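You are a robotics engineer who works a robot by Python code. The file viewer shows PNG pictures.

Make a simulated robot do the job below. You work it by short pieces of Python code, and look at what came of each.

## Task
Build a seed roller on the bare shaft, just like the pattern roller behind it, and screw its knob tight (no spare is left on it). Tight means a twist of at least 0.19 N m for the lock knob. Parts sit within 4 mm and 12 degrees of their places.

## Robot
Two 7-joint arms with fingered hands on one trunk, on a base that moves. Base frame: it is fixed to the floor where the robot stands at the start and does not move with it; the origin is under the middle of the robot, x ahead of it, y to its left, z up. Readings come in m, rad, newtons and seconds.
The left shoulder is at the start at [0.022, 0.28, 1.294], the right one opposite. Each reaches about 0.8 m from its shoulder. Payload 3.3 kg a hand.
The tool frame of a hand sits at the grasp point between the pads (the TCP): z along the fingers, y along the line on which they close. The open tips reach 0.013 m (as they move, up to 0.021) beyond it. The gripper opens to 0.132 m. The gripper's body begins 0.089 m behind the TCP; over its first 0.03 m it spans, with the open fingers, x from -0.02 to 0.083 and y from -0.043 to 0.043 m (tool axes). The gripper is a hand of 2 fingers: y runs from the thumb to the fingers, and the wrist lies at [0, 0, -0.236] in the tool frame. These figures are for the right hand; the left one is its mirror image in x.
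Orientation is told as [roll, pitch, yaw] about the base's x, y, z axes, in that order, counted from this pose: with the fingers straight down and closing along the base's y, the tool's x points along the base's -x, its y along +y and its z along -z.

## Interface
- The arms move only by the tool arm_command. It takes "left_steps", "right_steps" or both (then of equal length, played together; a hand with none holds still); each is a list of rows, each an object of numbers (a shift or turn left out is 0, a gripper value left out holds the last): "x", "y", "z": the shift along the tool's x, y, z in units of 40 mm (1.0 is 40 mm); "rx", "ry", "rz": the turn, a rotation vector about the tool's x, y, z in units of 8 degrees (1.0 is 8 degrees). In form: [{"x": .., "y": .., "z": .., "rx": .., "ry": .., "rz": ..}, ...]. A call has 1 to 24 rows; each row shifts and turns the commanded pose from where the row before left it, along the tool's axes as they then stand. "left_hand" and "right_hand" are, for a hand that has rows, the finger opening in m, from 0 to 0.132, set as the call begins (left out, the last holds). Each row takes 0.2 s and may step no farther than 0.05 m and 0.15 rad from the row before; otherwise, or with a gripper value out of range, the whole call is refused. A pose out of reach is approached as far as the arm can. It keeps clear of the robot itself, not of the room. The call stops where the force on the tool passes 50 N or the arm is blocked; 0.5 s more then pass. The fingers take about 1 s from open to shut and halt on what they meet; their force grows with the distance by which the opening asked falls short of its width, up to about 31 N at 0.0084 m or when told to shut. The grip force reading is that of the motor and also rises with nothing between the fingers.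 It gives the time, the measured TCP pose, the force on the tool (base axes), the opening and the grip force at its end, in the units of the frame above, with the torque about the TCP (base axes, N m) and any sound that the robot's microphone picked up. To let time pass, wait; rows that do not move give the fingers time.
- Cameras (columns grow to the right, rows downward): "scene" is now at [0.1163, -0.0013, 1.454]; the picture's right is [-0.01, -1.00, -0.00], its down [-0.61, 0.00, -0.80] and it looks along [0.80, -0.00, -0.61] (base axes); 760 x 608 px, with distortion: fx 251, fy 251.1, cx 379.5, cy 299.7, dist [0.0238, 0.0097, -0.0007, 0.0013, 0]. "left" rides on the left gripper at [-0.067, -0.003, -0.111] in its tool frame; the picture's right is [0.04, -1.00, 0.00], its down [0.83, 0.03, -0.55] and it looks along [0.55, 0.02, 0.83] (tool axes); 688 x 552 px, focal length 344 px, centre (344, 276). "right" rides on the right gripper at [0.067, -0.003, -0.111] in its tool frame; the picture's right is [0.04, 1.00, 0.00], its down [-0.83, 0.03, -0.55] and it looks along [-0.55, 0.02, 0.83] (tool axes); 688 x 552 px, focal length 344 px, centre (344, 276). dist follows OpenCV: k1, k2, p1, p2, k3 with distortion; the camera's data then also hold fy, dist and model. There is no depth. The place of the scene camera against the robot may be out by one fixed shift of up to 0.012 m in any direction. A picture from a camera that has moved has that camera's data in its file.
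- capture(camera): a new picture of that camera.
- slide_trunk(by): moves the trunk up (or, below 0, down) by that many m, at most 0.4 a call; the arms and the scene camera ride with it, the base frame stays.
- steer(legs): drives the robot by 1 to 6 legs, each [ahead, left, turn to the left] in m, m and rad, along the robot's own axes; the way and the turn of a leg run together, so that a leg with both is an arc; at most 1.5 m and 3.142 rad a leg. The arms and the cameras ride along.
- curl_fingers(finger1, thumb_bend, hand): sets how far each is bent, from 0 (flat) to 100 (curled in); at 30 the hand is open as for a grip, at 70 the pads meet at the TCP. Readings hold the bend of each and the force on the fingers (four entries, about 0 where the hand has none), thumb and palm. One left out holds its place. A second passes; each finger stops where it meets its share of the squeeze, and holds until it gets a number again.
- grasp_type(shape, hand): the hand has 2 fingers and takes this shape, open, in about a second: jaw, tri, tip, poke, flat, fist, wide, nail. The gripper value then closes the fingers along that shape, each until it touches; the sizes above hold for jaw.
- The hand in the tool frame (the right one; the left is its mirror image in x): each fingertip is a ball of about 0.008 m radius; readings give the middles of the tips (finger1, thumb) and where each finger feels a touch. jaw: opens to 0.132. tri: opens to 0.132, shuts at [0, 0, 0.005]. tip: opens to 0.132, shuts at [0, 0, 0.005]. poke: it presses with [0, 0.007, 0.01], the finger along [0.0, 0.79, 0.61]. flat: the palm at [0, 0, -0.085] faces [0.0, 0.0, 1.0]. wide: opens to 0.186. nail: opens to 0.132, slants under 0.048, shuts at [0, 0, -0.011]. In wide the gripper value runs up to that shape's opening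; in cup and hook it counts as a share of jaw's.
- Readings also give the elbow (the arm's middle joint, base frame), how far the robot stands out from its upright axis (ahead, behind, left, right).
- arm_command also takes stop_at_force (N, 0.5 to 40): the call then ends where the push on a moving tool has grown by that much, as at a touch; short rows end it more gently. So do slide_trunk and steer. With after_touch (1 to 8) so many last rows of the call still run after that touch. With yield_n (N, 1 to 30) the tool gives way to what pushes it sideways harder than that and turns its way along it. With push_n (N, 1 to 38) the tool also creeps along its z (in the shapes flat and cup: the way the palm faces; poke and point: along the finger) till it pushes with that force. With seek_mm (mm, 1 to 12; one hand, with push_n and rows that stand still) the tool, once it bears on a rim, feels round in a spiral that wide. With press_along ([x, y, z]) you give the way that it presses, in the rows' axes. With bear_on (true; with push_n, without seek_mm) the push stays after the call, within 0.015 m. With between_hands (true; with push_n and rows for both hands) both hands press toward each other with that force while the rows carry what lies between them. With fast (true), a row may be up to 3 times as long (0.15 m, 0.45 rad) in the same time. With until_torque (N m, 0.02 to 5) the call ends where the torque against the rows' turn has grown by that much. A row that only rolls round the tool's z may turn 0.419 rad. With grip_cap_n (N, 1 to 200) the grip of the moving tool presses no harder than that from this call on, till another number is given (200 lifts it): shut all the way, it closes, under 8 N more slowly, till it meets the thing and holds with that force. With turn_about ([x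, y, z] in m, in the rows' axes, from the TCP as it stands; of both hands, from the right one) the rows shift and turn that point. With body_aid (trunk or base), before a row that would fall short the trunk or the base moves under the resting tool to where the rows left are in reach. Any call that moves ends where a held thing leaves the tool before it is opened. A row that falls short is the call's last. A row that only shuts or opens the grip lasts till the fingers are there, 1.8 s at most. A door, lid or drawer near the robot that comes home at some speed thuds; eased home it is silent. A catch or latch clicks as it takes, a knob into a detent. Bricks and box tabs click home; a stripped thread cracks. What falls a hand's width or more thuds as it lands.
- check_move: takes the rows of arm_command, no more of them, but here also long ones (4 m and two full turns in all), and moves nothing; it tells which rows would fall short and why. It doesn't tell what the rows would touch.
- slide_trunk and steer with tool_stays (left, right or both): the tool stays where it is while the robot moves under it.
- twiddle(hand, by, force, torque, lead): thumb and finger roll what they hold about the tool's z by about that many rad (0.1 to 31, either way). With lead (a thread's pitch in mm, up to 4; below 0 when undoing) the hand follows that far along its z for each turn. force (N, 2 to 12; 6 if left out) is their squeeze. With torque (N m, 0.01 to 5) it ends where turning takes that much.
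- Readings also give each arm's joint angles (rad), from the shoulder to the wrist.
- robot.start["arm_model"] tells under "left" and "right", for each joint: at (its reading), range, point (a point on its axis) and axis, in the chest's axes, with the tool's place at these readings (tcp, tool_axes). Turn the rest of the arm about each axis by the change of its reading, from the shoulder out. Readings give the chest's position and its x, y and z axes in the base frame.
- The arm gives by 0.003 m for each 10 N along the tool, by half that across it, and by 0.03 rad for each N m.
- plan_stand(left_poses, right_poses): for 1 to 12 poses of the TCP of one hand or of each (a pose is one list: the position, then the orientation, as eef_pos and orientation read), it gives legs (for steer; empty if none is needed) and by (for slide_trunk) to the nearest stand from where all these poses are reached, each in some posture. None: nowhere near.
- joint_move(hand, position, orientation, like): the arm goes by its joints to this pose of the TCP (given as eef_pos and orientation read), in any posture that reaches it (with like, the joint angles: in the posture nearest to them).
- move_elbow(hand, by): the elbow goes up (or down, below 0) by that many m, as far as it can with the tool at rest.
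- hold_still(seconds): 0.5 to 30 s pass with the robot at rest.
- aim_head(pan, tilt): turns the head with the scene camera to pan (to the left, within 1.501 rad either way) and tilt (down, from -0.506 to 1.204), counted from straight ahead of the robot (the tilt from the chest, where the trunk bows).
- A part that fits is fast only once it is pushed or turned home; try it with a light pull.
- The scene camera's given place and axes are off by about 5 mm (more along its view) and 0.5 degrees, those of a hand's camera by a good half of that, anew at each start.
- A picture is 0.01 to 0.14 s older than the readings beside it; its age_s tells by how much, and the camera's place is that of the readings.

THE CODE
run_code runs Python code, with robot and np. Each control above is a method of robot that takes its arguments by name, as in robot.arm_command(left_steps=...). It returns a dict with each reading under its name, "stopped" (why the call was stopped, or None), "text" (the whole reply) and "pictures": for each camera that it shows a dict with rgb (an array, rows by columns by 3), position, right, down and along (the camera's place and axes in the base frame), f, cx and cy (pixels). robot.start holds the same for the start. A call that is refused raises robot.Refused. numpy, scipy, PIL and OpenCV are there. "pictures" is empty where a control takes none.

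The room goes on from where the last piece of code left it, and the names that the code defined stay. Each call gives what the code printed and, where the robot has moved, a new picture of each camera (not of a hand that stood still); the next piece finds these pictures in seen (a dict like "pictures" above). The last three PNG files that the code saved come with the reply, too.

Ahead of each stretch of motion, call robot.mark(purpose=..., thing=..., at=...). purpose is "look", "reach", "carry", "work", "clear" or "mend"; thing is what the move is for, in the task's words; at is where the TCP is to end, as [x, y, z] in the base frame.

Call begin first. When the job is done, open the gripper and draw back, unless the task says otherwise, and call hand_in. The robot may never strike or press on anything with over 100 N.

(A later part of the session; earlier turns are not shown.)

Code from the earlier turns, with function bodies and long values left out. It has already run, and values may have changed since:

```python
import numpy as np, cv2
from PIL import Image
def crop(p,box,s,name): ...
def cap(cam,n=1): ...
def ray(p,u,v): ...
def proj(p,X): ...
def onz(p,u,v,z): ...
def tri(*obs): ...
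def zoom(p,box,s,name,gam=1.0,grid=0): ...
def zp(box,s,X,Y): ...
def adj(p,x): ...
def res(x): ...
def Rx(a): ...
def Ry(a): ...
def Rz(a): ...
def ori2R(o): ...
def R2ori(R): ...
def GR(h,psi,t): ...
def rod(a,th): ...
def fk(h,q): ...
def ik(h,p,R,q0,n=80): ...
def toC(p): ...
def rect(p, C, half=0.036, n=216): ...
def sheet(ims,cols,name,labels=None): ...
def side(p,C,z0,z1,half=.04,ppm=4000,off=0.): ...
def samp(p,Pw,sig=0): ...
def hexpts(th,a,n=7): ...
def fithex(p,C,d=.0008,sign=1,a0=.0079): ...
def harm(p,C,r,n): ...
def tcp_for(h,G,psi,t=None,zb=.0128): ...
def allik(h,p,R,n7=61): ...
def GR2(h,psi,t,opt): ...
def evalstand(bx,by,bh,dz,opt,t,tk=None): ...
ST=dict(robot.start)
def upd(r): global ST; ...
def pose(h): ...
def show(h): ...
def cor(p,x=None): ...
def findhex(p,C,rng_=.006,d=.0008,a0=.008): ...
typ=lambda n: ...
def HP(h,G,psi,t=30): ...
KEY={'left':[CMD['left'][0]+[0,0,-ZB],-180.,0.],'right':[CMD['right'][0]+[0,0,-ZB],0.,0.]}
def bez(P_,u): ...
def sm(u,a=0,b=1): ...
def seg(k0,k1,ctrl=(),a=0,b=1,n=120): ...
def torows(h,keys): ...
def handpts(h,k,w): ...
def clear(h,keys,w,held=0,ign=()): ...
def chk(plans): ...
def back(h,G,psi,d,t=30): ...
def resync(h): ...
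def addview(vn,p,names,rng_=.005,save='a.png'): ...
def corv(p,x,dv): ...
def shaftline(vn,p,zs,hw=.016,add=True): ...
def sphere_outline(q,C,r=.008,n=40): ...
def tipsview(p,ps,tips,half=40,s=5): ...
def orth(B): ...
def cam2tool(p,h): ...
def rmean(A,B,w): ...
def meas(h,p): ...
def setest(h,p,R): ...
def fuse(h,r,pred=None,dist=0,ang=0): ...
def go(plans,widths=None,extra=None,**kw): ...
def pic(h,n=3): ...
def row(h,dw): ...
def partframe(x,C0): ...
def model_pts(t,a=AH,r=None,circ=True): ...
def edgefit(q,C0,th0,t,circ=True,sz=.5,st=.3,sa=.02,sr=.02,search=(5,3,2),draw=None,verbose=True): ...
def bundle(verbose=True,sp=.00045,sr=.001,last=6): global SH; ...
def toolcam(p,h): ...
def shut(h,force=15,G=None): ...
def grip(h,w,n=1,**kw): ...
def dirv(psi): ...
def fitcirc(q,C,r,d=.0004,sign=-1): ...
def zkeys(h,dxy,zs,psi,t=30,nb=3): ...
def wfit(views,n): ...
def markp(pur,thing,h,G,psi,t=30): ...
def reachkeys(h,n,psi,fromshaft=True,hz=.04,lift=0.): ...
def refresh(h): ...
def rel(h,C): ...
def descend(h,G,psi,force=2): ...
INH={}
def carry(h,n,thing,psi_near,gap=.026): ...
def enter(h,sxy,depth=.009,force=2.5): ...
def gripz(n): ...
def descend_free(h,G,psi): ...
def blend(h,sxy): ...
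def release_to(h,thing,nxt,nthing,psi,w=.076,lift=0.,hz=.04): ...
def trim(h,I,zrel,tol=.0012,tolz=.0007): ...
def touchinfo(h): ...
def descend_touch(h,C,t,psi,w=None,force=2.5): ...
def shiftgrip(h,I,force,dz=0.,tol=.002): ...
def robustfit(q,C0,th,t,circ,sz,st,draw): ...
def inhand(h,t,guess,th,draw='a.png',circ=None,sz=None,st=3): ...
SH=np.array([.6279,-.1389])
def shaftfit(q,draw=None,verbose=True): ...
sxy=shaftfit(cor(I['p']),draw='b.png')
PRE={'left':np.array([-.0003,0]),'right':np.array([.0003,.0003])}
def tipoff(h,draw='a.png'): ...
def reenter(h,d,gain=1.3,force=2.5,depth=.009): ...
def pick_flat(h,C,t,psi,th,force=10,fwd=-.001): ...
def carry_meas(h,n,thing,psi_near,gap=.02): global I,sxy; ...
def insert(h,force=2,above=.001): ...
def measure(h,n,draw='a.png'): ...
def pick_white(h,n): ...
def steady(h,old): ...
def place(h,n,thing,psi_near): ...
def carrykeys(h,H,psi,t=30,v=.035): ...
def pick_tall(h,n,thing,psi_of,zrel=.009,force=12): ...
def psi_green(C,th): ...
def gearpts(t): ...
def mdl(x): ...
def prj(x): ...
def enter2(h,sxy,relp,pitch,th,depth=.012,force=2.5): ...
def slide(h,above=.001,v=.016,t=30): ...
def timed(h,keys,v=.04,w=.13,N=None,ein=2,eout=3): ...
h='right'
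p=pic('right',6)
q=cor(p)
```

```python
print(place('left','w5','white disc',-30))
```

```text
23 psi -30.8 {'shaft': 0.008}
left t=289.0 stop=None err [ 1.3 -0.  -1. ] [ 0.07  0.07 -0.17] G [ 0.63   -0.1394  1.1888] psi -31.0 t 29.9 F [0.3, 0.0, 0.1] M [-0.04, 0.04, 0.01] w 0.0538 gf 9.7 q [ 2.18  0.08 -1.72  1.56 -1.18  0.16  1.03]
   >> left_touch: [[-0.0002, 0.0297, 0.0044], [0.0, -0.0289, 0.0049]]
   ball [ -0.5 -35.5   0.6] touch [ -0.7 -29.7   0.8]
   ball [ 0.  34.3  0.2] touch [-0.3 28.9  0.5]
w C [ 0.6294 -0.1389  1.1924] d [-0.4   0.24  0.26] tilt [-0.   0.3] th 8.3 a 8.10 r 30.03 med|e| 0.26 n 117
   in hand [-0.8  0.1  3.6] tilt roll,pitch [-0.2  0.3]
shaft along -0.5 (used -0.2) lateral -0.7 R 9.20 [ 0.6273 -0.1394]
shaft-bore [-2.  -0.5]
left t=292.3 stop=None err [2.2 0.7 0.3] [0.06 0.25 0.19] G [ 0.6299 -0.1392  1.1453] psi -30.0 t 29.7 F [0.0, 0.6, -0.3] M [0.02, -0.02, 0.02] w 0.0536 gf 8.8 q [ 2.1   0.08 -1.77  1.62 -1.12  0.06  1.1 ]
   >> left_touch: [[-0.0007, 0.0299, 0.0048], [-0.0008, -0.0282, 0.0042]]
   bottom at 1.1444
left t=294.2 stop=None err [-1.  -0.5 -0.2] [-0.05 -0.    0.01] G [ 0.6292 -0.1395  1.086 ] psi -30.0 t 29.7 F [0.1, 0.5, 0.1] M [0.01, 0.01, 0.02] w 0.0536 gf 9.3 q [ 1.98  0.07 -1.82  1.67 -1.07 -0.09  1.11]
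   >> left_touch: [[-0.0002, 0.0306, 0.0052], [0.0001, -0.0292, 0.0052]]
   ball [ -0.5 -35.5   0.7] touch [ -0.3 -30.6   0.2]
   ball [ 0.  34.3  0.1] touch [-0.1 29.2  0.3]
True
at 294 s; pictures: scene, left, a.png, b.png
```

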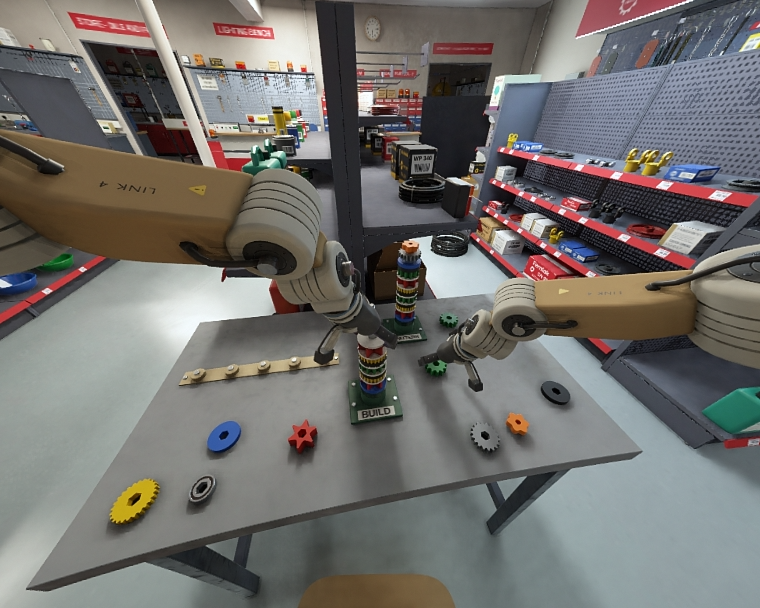

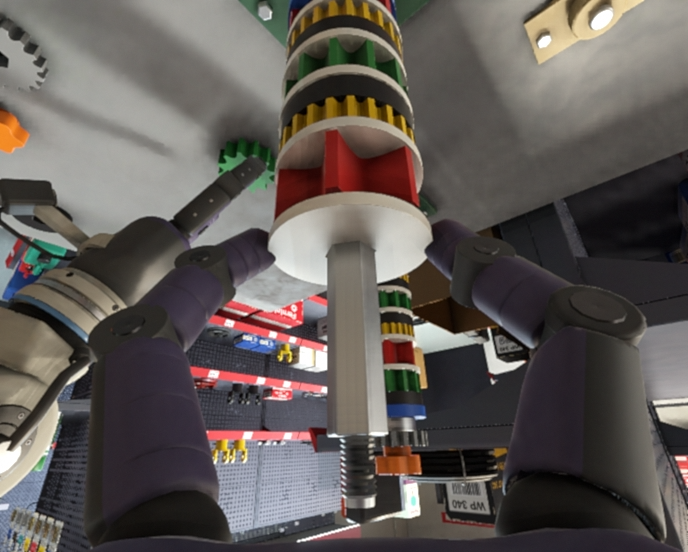

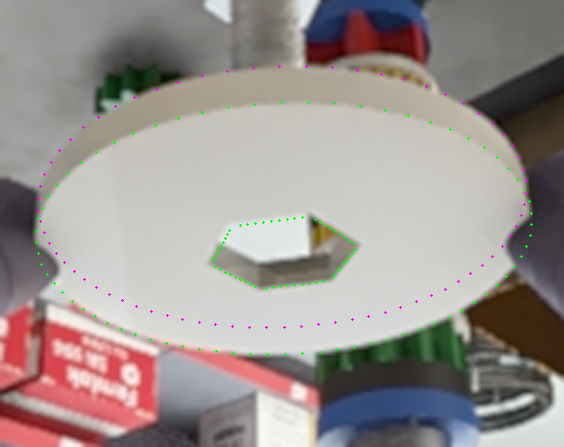

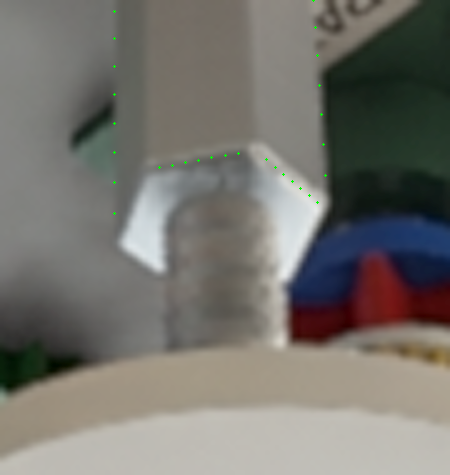

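```python
release_to('left','white disc','blueA','blue disc',-52,w=.072)
h='right'
I=pick_tall(h,'greenB','green wheel',psi_green,.0045,force=10)
```

```text
left t=295.2 None err [-0.5 -0.4  0.1] w 0.0731 gf 0.2 F [-0.6, -0.1, -0.8] tips [[-0.0001, 0.0438, 0.0047], [-0.0003, -0.0452, 0.0045]] [0.0, 0.1, 0.0, 0.1, 0.0, 0.1]
15 {'stack': 0.01} stack 1.0887999999999998
left t=299.4 stop=None err [-0.1 -1.6  1.9] [ 0.13 -0.25  0.19] G [0.5299 0.1851 0.931 ] psi -51.8 t 30.1 F [-0.1, 0.6, 0.4] M [-0.01, 0.0, -0.03] w 0.0730 gf 0.1 q [ 1.6   1.32 -2.02  2.04 -0.66 -0.05 -0.29]
green C [ 0.7105 -0.3067  0.9004] d [-0.05 -0.01  0.04] tilt [-0.1  0.2] th 28.5 a 8.08 r 28.50 med|e| 0.11 n 54
   rel [ 12.1  -0.6 -31.4]
right t=300.9 stop=None err [ 0.3 -0.3  0.5] [ 0.02  0.04 -0.01] G [ 0.7107 -0.3068  0.8961] psi 13.5 t 30.0 F [0.7, -0.2, 0.5] M [0.01, 0.02, 0.03] w 0.0740 gf 0.1 q [ 1.54  0.33 -2.07  1.39 -0.7  -0.34  0.8 ]
green C [ 0.7089 -0.3064  0.9005] d [ 0.17  0.04 -0.09] tilt [-0.2  0.4] th 28.3 a 8.08 r 28.50 med|e| 0.13 n 54
   in hand [-1.7  0.8  4.4] tilt roll,pitch [-0.1  0.4]
right t=302.7 None err [ 0.4 -0.3 -0.2] w 0.0444 gf 10.3 F [0.7, 0.7, 0.6] tips [[-0.0005, 0.0295, 0.0048], [0.0001, -0.0297, 0.0041]] [8.6, 0.0, 0.0, 0.0, 8.9, 0.0]
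   ball [ 0.1 29.5  0.9] touch [-1.2 26.5  0.7]
   ball [ -0.8 -29.7   1.1] touch [ -1.6 -26.9   2.8]
green C [ 0.7085 -0.3047  0.901 ] d [-1.07 -0.28  0.59] tilt [-0.2 -0.1] th 27.9 a 8.09 r 28.50 med|e| 0.13 n 54
   in hand [-1.8  2.8  5. ] tilt roll,pitch [-0.2 -0.1]
at 303 s; pictures: scene, right, left, a.png
```

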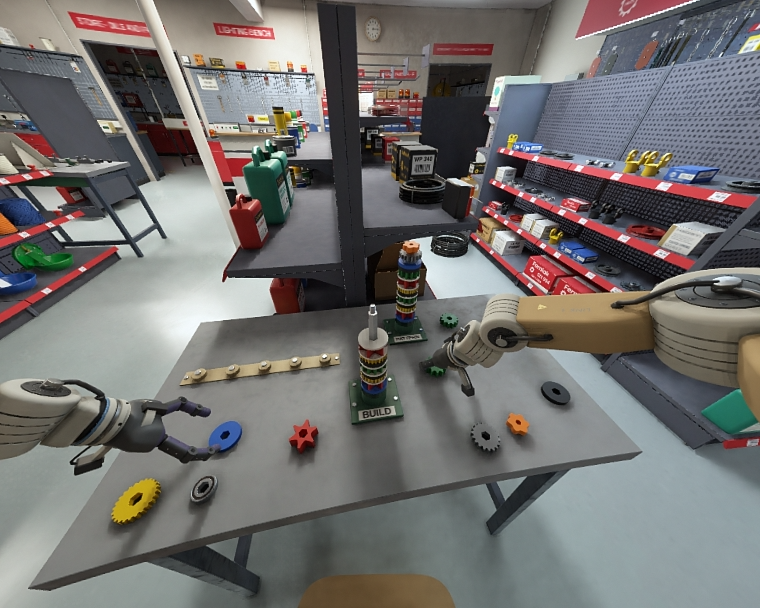

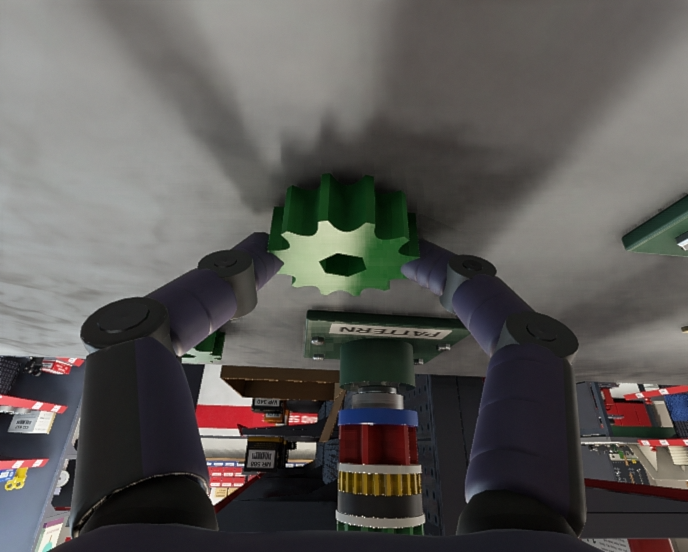

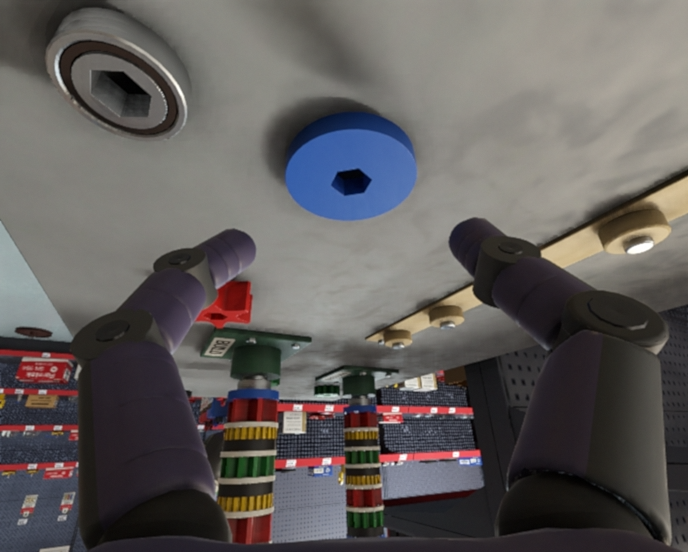

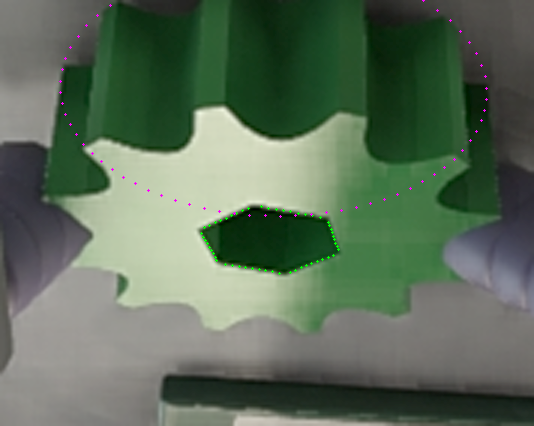

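```python
INH['right']['rel']=np.array([-.0011,.0028,.0045]); print(place('right','greenB','green wheel',52))
```

```text
18 psi 54.6 {}
right t=306.6 stop=None err [ 0.3 -0.8  0.2] [-0.2  -0.03 -0.26] G [ 0.6311 -0.1404  1.2043] psi 54.3 t 29.9 F [0.0, -0.1, -0.9] M [-0.03, 0.01, 0.0] w 0.0437 gf 10.0 q [ 2.16  0.17 -1.73  1.46 -1.05  0.35  0.54]
   >> right_touch: [[0.0, 0.026, 0.0048], [0.0003, -0.0271, 0.0018]]
   ball [-0.7 29.4  0.4] touch [-0.3 26.   0.5]
   ball [ -0.8 -29.7   1.2] touch [ -2.1 -27.1   3.1]
green C [ 0.6277 -0.1409  1.2095] d [-0.7  -1.01  0.67] tilt [ 3.8 -3.8] th 8.6 a 8.09 r 28.50 med|e| 0.10 n 54
   in hand [-2.4  2.4  5.2] tilt roll,pitch [-0.8 -5.3]
shaft along -0.9 (used -0.4) lateral 1.3 R 8.90 [ 0.6266 -0.1385]
shaft-bore [-1.2  2.3]
NOT STEADY
False
at 307 s; pictures: scene, right, a.png, b.png
```

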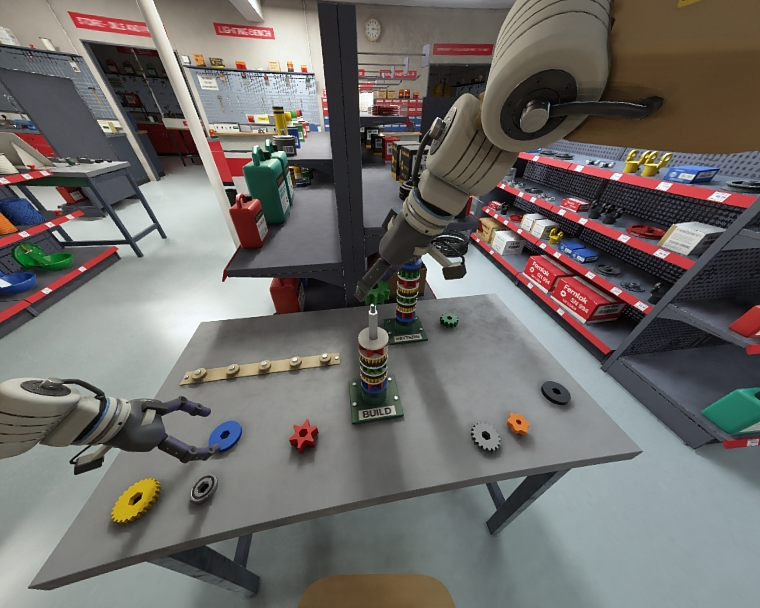

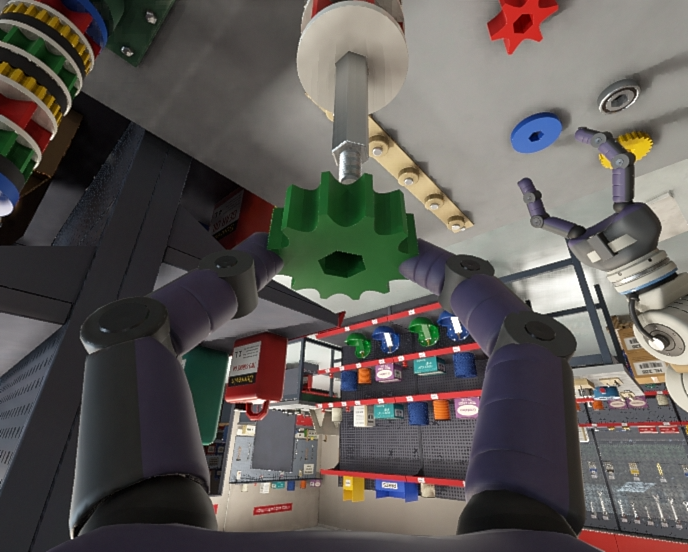

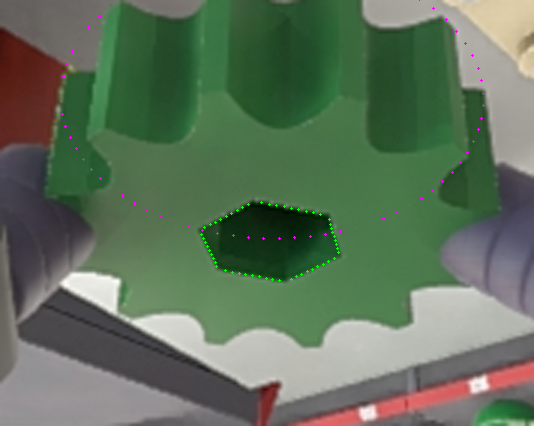

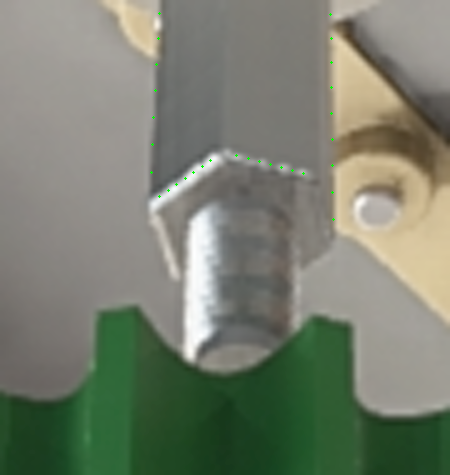

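```python
ok=enter2(h,sxy+PRE[h]*.5,np.array([-.0018,.0025,.0047]),-5.7,8.8)
if ok: touchinfo(h); slide(h,.001,t=KEY[h][2]); touchinfo(h)
else: tipoff(h)
```

```text
right t=310.6 stop=None err [-0.6  0.9 -0.1] [-0.04 -0.    0.18] G [ 0.6286 -0.1388  1.1547] psi 54.6 t 24.1 F [-0.3, 0.4, 0.2] M [-0.02, 0.0, -0.02] w 0.0436 gf 10.3 q [ 2.09  0.09 -1.79  1.4  -1.07  0.36  0.51]
   >> right_touch: [[-0.0003, 0.0266, 0.0049], [0.0005, -0.0266, 0.0027]]
   bottom at 1.1395
   ball [-0.7 29.4  0.6] touch [ 0.  26.6  0.7]
   ball [ -0.7 -29.7   1.2] touch [ -1.6 -26.6   2.4]
right t=312.4 stop=None err [-0.7  0.1  0.7] [-0.04 -0.04  0.12] G [ 0.6283 -0.1387  1.1054] psi 54.7 t 24.1 F [0.6, 0.0, 0.0] M [0.01, -0.01, -0.03] w 0.0437 gf 10.2 q [ 1.99  0.1  -1.81  1.46 -1.02  0.24  0.52]
   >> right_touch: [[-0.0004, 0.0259, 0.0049], [0.0, -0.0273, 0.0025]]
   ball [-0.7 29.4  0.6] touch [ 0.1 25.9  0.7]
   ball [ -0.7 -29.7   1.3] touch [ -1.2 -27.3   2.8]
at 312 s; pictures: scene, right
```

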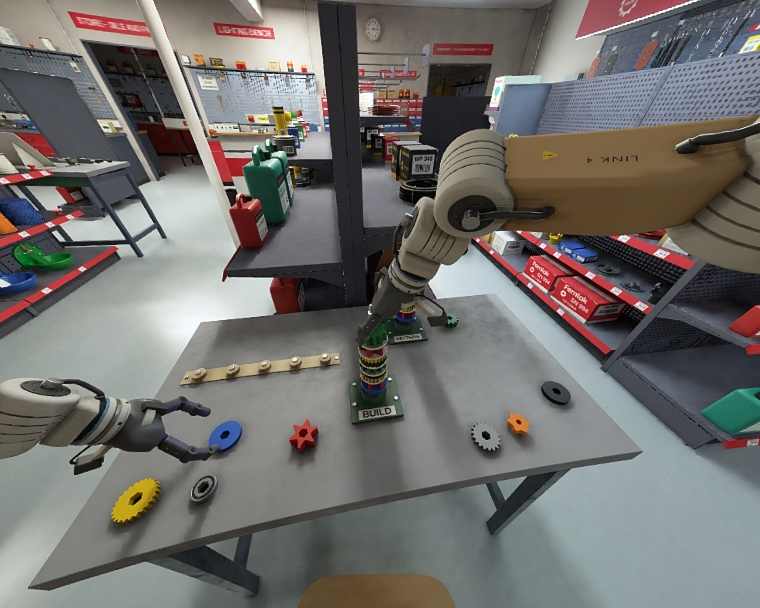

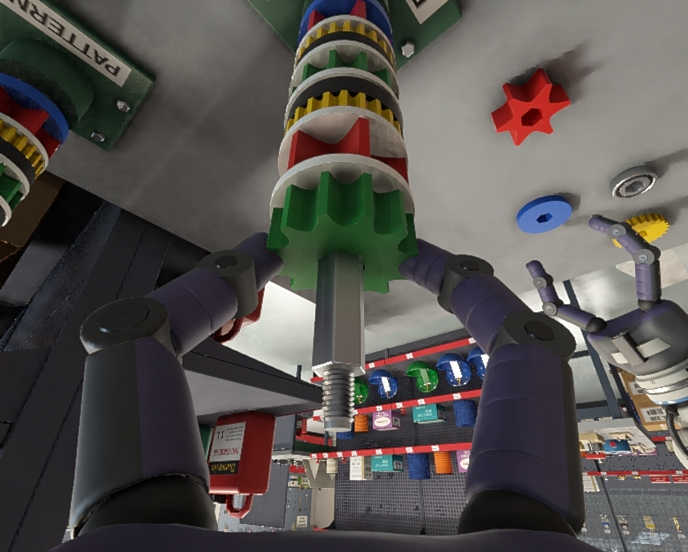

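```python
release_to('right','green wheel','blackC','black disc',18,w=.072)
C,th=measure(h,'blackC')
I=pick_flat(h,C,'black',18,th)
```

```text
right t=313.6 None err [-0.2  0.2  0.6] w 0.0731 gf 0.1 F [0.0, 0.3, -0.1] tips [[0.0001, 0.0454, 0.0047], [0.0001, -0.0454, 0.0043]] [0.0, 0.0, 0.0, 0.1, 0.1, 0.0]
18 {'stack': 0.01} stack 1.1087999999999998
right t=317.7 stop=None err [-1.7 -2.9 -2.3] [-0.08  0.07  0.11] G [ 0.6205 -0.5919  0.9269] psi 18.1 t 29.9 F [0.8, -0.3, 0.2] M [0.02, 0.02, -0.02] w 0.0726 gf 0.0 q [ 1.6   1.26 -2.02  1.67 -0.62 -0.08  0.06]
black C [ 0.6322 -0.5855  0.8919] d [ 0.39  0.14 -0.32] tilt [-0. -0.] th 47.9 a 8.07 r 28.80 med|e| 0.10 n 114
   rel [ 13.2   2.6 -35. ]
right t=321.1 stop=stopped in row 12 (right hand): the force on the tool changed by as much as was asked; the commanded pose now lies on the row's line, as far along as the tool got err [0. 0. 0.] [0. 0. 0.] G [ 0.6333 -0.5843  0.8904] psi 18.2 t 29.9 F [0.6, -1.1, -0.3] M [0.0, 0.0, 0.0] w 0.0721 gf 0.1 q [ 1.53  1.16 -2.1   1.57 -0.48 -0.07  0.08]
black C [ 0.6327 -0.5857  0.8928] d [ 0.14  0.05 -0.08] tilt [-0.1  0. ] th 47.7 a 8.07 r 28.80 med|e| 0.11 n 116
   in hand [-1.  -1.1  2.4] tilt roll,pitch [-0.1  0. ]
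right t=323.2 None err [ 0.6  2.3 -1. ] w 0.053 gf 10.0 F [0.5, -0.5, 2.4] tips [[0.0001, 0.0352, 0.0056], [-0.0002, -0.0336, 0.0045]] [10.7, 0.1, 0.0, 0.0, 9.5, 0.0]
   ball [-0.  35.2 -0.2] touch [ 1.2 31.1 -2.1]
   ball [ -0.3 -33.6   1. ] touch [  1.  -28.3   1. ]
black C [ 0.6325 -0.5798  0.8919] d [-0.26 -0.09  0.16] tilt [ 0.  -0.1] th 47.2 a 8.07 r 28.80 med|e| 0.09 n 106
   in hand [-0.7  2.6  2.6] tilt roll,pitch [-0.  -0.1]
at 323 s; pictures: scene, right, a.png
```

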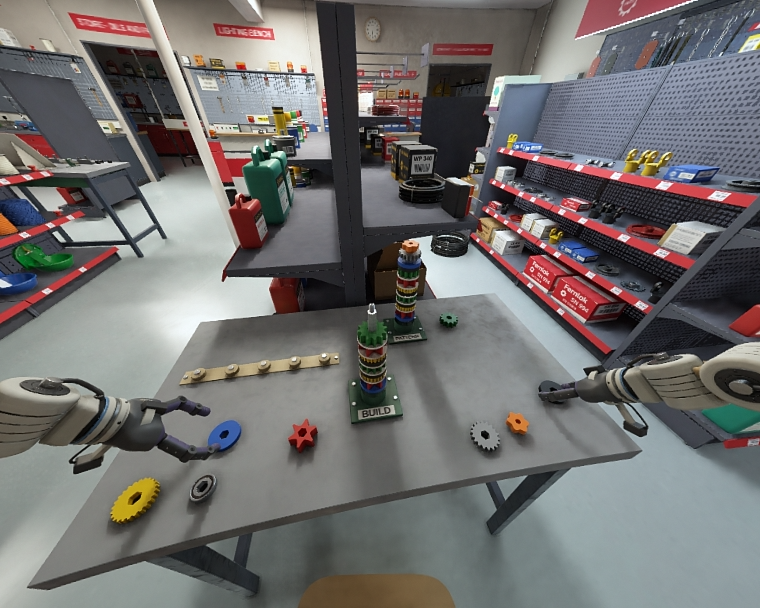

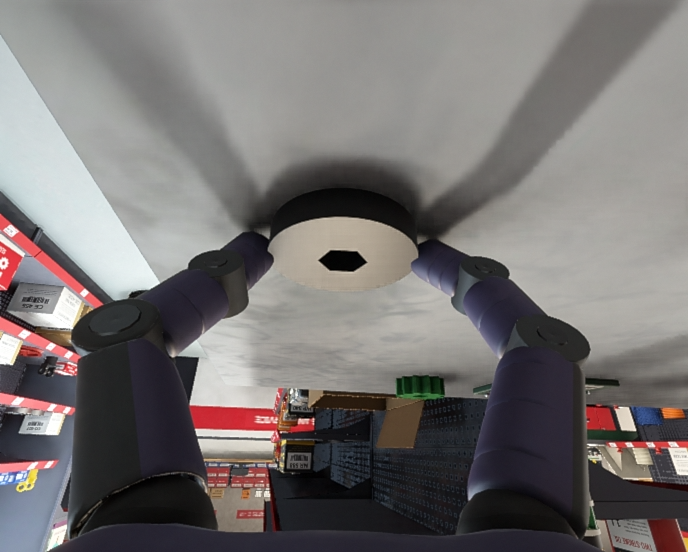

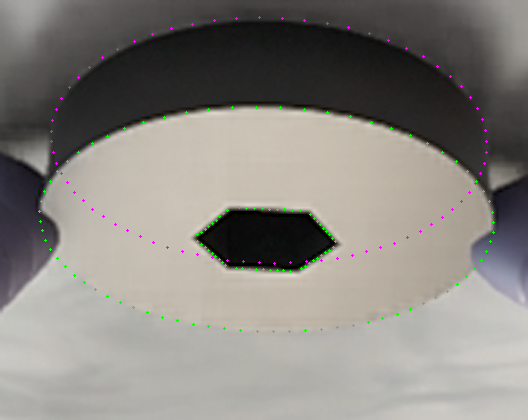

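```python
print(place('right','blackC','black disc',40))
```

```text
23 psi 39.9 {'shaft': 0.015}
right t=328.9 stop=None err [ 2.  -1.8  4.4] [ 0.5  -0.21 -0.1 ] G [ 0.6321 -0.1422  1.2023] psi 39.8 t 30.5 F [-0.2, -0.3, -0.8] M [0.05, 0.01, 0.03] w 0.0529 gf 10.0 q [ 2.19  0.13 -1.72  1.52 -1.11  0.24  0.84]
   >> right_touch: [[-0.001, 0.0295, 0.0047], [-0.0012, -0.0286, 0.0056]]
   ball [-0.  35.2  0. ] touch [ 0.5 29.5  1.3]
   ball [ -0.3 -33.6   0.8] touch [  1.1 -28.6   0.4]
black C [ 0.6305 -0.1402  1.2049] d [ 0.03  0.03 -0.02] tilt [ 0.6 -0.3] th 9.2 a 8.09 r 28.80 med|e| 0.13 n 119
   in hand [-0.   2.6  2.5] tilt roll,pitch [ 0.3 -0.6]
shaft along -1.1 (used -0.5) lateral 1.1 R 9.05 [ 0.6268 -0.1385]
shaft-bore [-3.7  1.8]
right t=332.5 stop=None err [-2.3 -1.3 -2. ] [-0.22  0.14 -0.33] G [ 0.6253 -0.1426  1.1501] psi 39.3 t 30.2 F [0.2, 0.0, 1.1] M [0.0, 0.0, -0.03] w 0.0528 gf 9.8 q [ 2.09  0.14 -1.74  1.64 -1.08  0.09  0.91]
   >> right_touch: [[-0.0011, 0.0299, 0.0045], [-0.0005, -0.0277, 0.005]]
   bottom at 1.1406
right t=333.9 stop=None err [-1.2  0.4  0.2] [-0.13 -0.    0.05] G [ 0.6246 -0.1424  1.1194] psi 39.3 t 30.2 F [0.2, 1.0, -0.5] M [0.0, -0.03, 0.0] w 0.0528 gf 10.0 q [ 2.02  0.14 -1.77  1.67 -1.05  0.01  0.91]
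   >> right_touch: [[-0.0013, 0.0301, 0.005], [-0.001, -0.0282, 0.0054]]
   ball [-0.  35.2 -0.2] touch [ 0.9 30.1  1.1]
   ball [ -0.3 -33.6   1. ] touch [  0.8 -28.2   0.6]
True
at 334 s; pictures: scene, right, a.png, b.png
```

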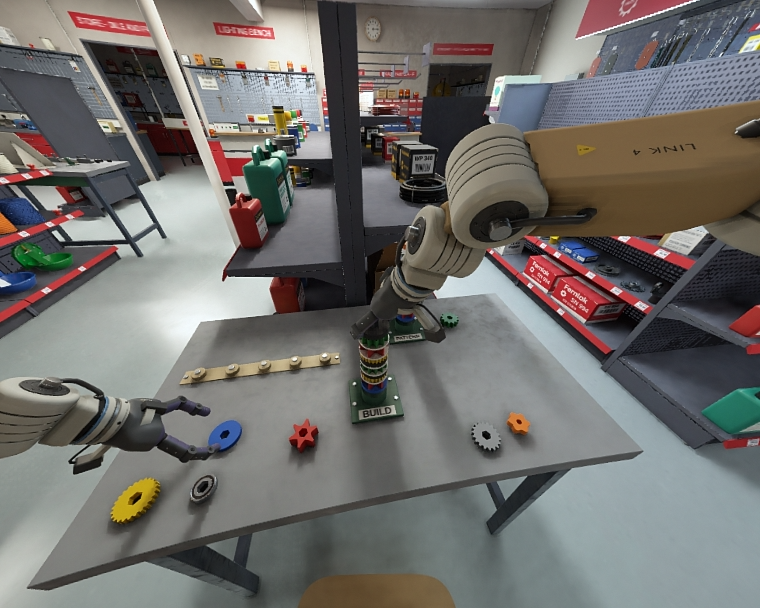

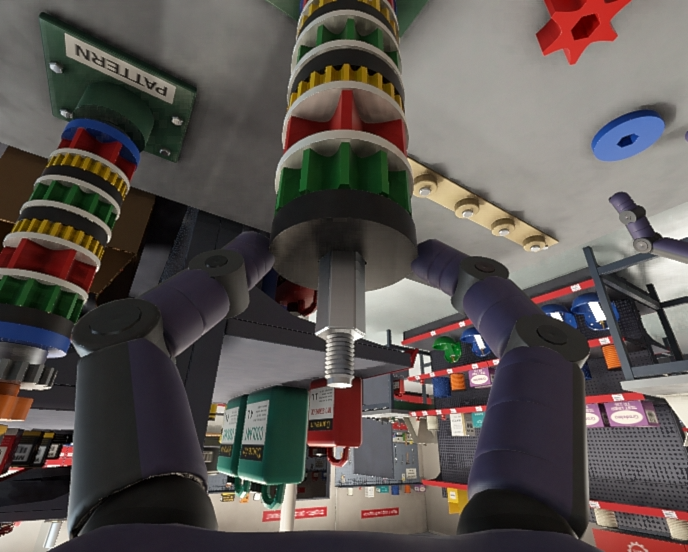

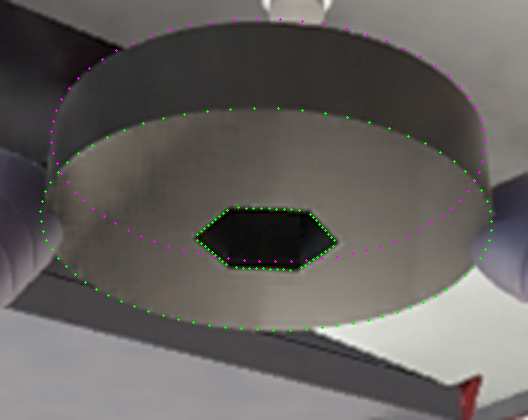

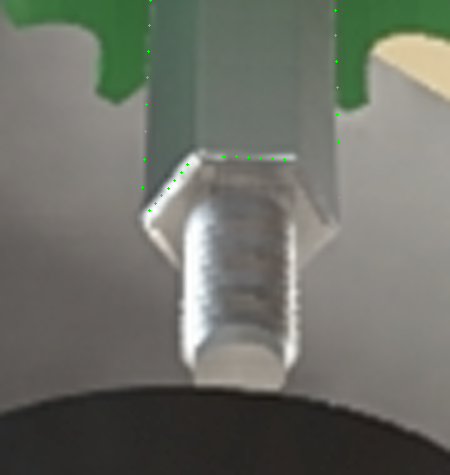

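```python
release_to('right','black disc','grey','grey gear',35.5,w=.070)
h='left'; C,th=measure(h,'blueA')
markp('reach','blue disc',h,np.r_[C[:2],.889],-52)
descend_touch(h,C-dirv(-52)*.0007,'blue',-52,force=3); touchinfo(h)
I=inhand(h,'blue',[0,0,.0005],th,st=.3)
```

```text
right t=334.9 None err [-0.7 -0.2  0.2] w 0.0722 gf 0.0 F [-0.2, 0.2, -0.8] tips [[-0.0002, 0.0447, 0.0053], [0.0006, -0.0443, 0.0047]] [0.0, 0.0, 0.0, 0.0, 0.1, 0.0]
14 {'stack': 0.012} stack 1.1207999999999998
right t=338.7 stop=None err [ 0.1  2.1 -0.2] [0.16 0.07 0.37] G [ 0.519 -0.382  0.929] psi 35.9 t 30.0 F [-0.1, -0.1, 0.0] M [0.04, -0.02, 0.0] w 0.0722 gf 0.0 q [ 1.52  1.06 -1.99  2.29 -0.7  -0.55  0.32]
blue C [0.5369 0.178  0.891 ] d [-0.71  0.88  1.  ] tilt [0.1 0.1] th 46.3 a 8.08 r 29.80 med|e| 0.15 n 126
   rel [ 10.4   2.  -40.8]
left t=341.9 stop=stopped in row 11 (left hand): the force on the tool changed by as much as was asked; the commanded pose now lies on the row's line, as far along as the tool got err [0. 0. 0.] [0. 0. 0.] G [0.537  0.1772 0.8897] psi -51.8 t 30.0 F [1.2, 0.2, 0.4] M [0.03, -0.04, 0.0] w 0.0726 gf 0.0 q [ 1.5   1.23 -2.08  1.94 -0.52 -0.07 -0.33]
   ball [ -0.5 -43.8   0.5] touch [ -0.3 -30.6   0. ]
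   ball [-0.8 45.2  0.9] touch [-0.1 29.2  0.4]
blue C [0.5374 0.1772 0.8897] d [ 0.49 -0.62 -0.48] tilt [ 0.1 -0.1] th 46.8 a 8.08 r 29.80 med|e| 0.13 n 126
   in hand [0.3 0.3 0. ] tilt roll,pitch [0.1 0. ]
at 342 s; pictures: scene, right, left, a.png
```

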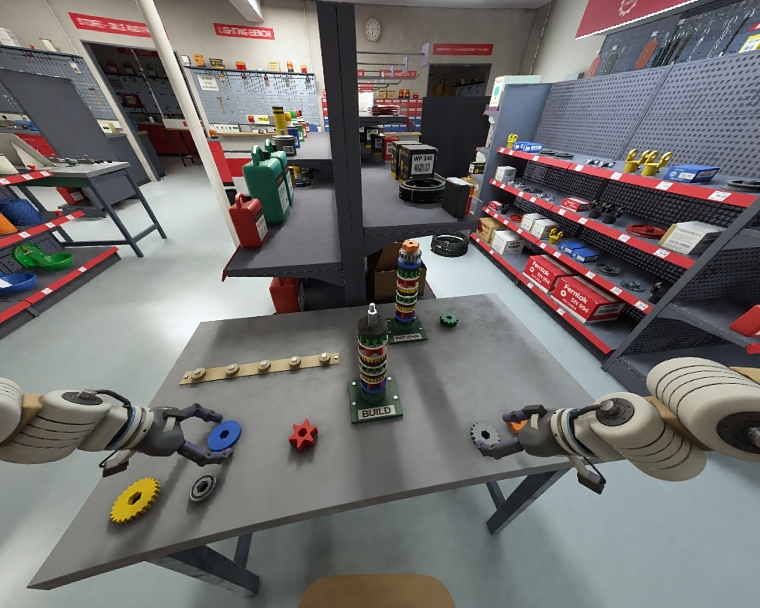

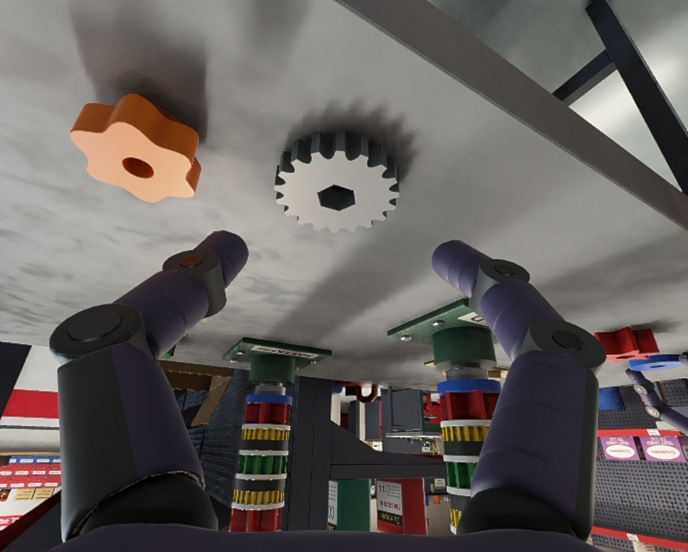

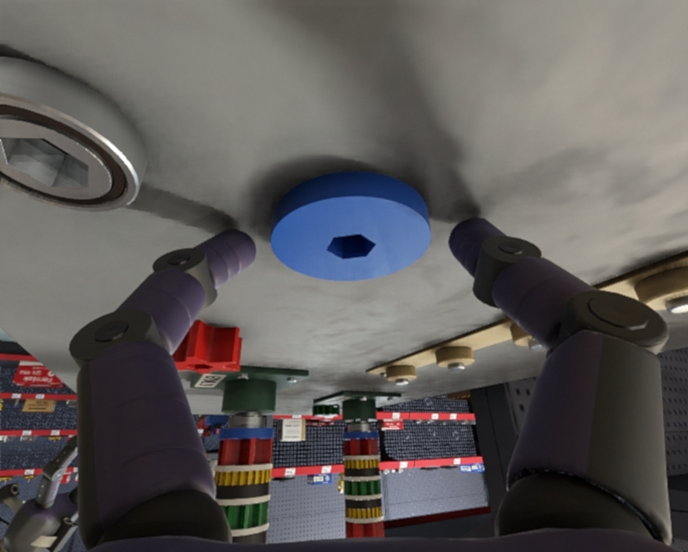

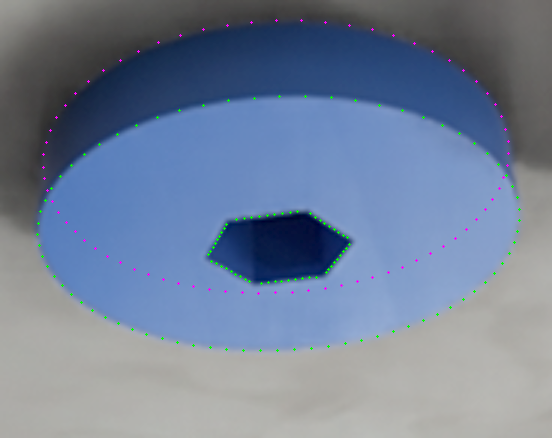

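```python
ST.pop('left_touch',None)
g=shiftgrip(h,I,7.5,dz=-.0028)
I=inhand(h,'blue',[.0003,.0003,.0015],th)
print(ST['left_finger forces'],ST['left_ft_force'])
```

```text
left shifted [ 0.   0.  -2.8] t 342.8 w 0.062 gf 0.0 F [-0.5, -0.2, 5.8]
left t=343.5 None err [0.6 0.9 0.5] w 0.0554 gf 7.3 F [0.5, 0.7, 5.7] tips [[-0.0005, 0.043, 0.0051], [-0.0008, -0.0301, 0.0054]] [5.6, 0.0, 0.1, 0.0, 3.6, 0.0]
   ball [ -0.6 -43.   -0.1] touch [  0.1 -42.   -6.5]
   ball [-0.7 30.1 -0.2] touch [ 0.1 27.4 -4.8]
blue C [0.5327 0.1735 0.8897] d [ 1.01 -1.59 -1.07] tilt [0.2 0.1] th 47.4 a 8.08 r 29.80 med|e| 0.15 n 122
   in hand [-0.2 -6.2  0.4] tilt roll,pitch [0.1 0.2]
[5.6, 0.0, 0.1, 0.0, 3.6, 0.0] [0.5, 0.7, 5.7]
at 344 s; pictures: scene, left, a.png
```

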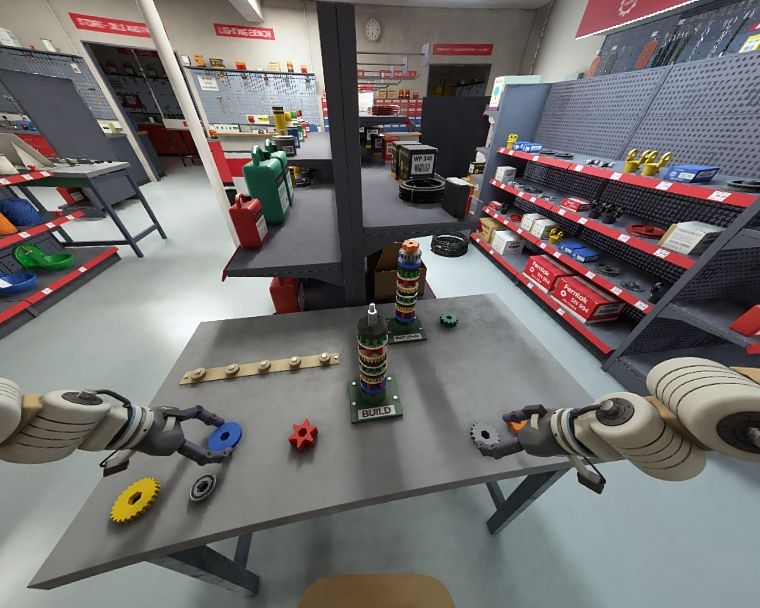

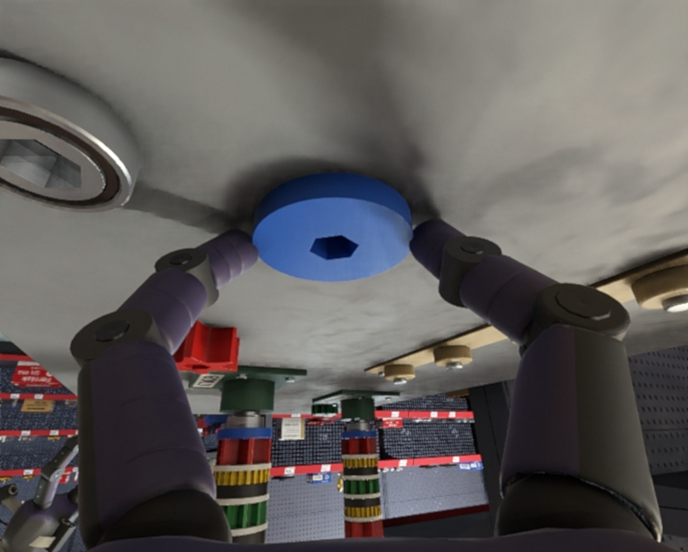

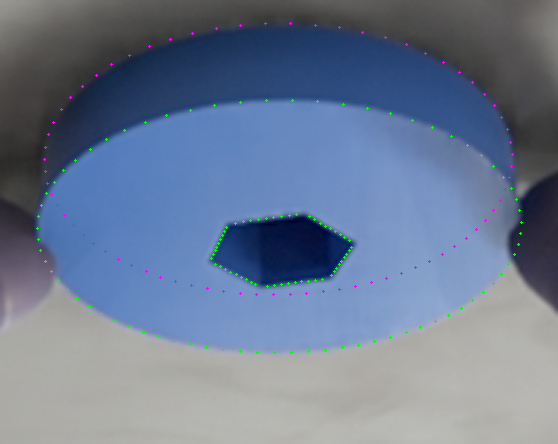

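```python
markp('carry','blue disc',h,np.r_[SH,1.131],-30)
G0=KEY[h][0].copy(); k=[[G0+[0,0,z],KEY[h][1],KEY[h][2]] for z in(.0008,.0015,.002,.0025,.004,.007,.011)]
go({h:k}); touchinfo(h); print(ST['left_finger forces'])
I=inhand(h,'blue',I['rel'],I['th'])
```

```text
left t=346.0 stop=None err [-0.2  1.3 -3.3] [0.08 0.28 0.01] G [0.5375 0.1784 0.897 ] psi -51.8 t 29.9 F [-0.3, 0.6, -0.3] M [0.02, -0.01, 0.02] w 0.0547 gf 7.9 q [ 1.52  1.24 -2.07  1.95 -0.55 -0.06 -0.32]
   >> left_touch: [[0.0007, 0.036, 0.0048], [0.0001, -0.023, 0.0049]]
   ball [ -0.8 -40.8   1.1] touch [  0.3 -36.    1.1]
   ball [-0.4 29.6  0.8] touch [-0.2 23.   0.5]
[6.8, 0.0, 0.1, 0.0, 6.8, 0.1]
blue C [0.5327 0.1754 0.8977] d [-0.26  0.38  0.28] tilt [0.8 0.1] th 48.0 a 8.08 r 29.80 med|e| 0.14 n 119
   in hand [-0.6 -5.6  0.7] tilt roll,pitch [0.4 0.8]
at 346 s; pictures: scene, left, a.png
```

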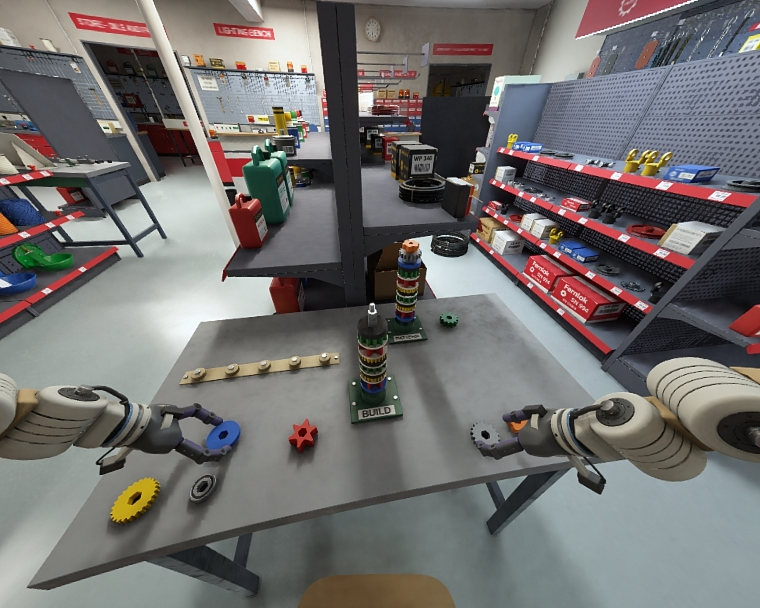

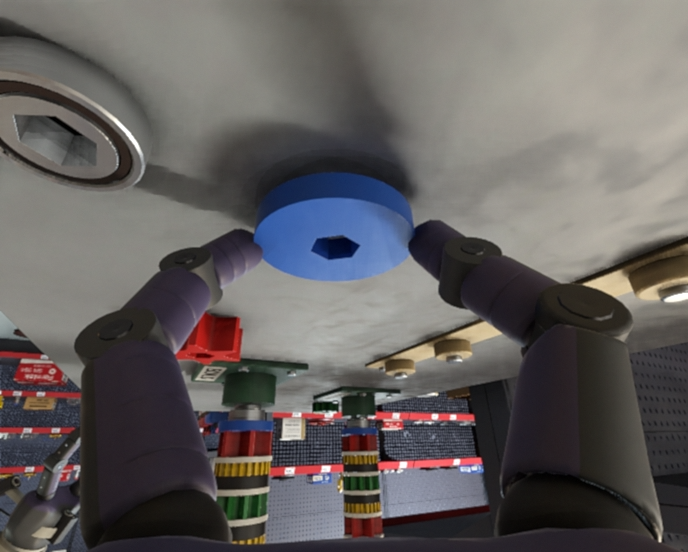

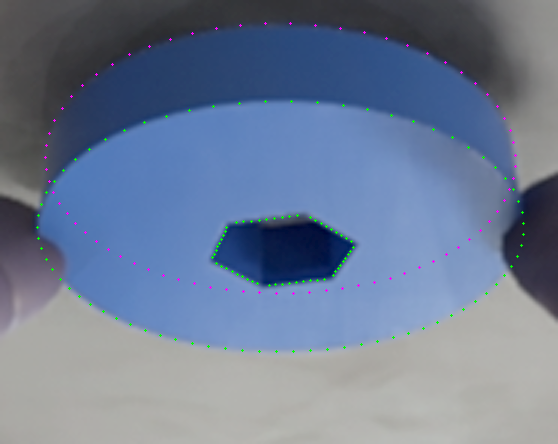

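```python
print(place('left','blueA','blue disc',-30))
```

```text
20 psi -30.8 {'shaft': 0.015}
left t=351.0 stop=None err [-4.2 -0.5  1. ] [-0.03  0.02 -0.12] G [ 0.6272 -0.1349  1.1989] psi -30.9 t 30.0 F [0.5, 0.8, 0.3] M [0.03, 0.0, 0.02] w 0.0534 gf 7.5 q [ 2.18  0.1  -1.68  1.56 -1.21  0.17  1.02]
   >> left_touch: [[-0.0001, 0.0347, 0.0049], [0.0001, -0.0234, 0.0053]]
   ball [ -0.3 -40.3   1.1] touch [ -0.4 -34.7   0.5]
   ball [-0.5 30.8  0.4] touch [-0.  23.4  0.2]
blue C [ 0.6245 -0.1385  1.1998] d [-0.24  0.15  0.15] tilt [-0.4  0.9] th 8.4 a 8.08 r 29.80 med|e| 0.32 n 113
   in hand [-0.5 -4.5  0.9] tilt roll,pitch [-0.8  0.6]
shaft along -1.6 (used -0.6) lateral -0.3 R 9.20 [ 0.6272 -0.1388]
shaft-bore [ 2.8 -0.3]
left t=354.6 stop=None err [2.5 0.2 1. ] [-0.08  0.07 -0.25] G [ 0.6322 -0.135   1.1527] psi -30.5 t 30.0 F [-0.3, -0.7, -0.3] M [0.02, 0.0, 0.0] w 0.0532 gf 7.8 q [ 2.1   0.11 -1.74  1.62 -1.14  0.06  1.06]
   >> left_touch: [[-0.0004, 0.0351, 0.0052], [-0.0002, -0.0245, 0.0049]]
   bottom at 1.1436
left t=355.8 stop=None err [ 0.3  0.9 -0.1] [0.   0.06 0.11] G [ 0.6324 -0.1345  1.1309] psi -30.5 t 29.9 F [-1.1, -0.1, 0.7] M [0.0, -0.01, -0.01] w 0.0532 gf 7.8 q [ 2.05  0.11 -1.76  1.64 -1.13  0.01  1.06]
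   >> left_touch: [[0.0005, 0.0358, 0.0053], [-0.0001, -0.0237, 0.005]]
   ball [ -0.4 -40.8   0.3] touch [  0.3 -35.8   0.4]
   ball [-0.5 29.2  0.3] touch [-0.3 23.7  0.4]
True
at 356 s; pictures: scene, left, a.png, b.png
```

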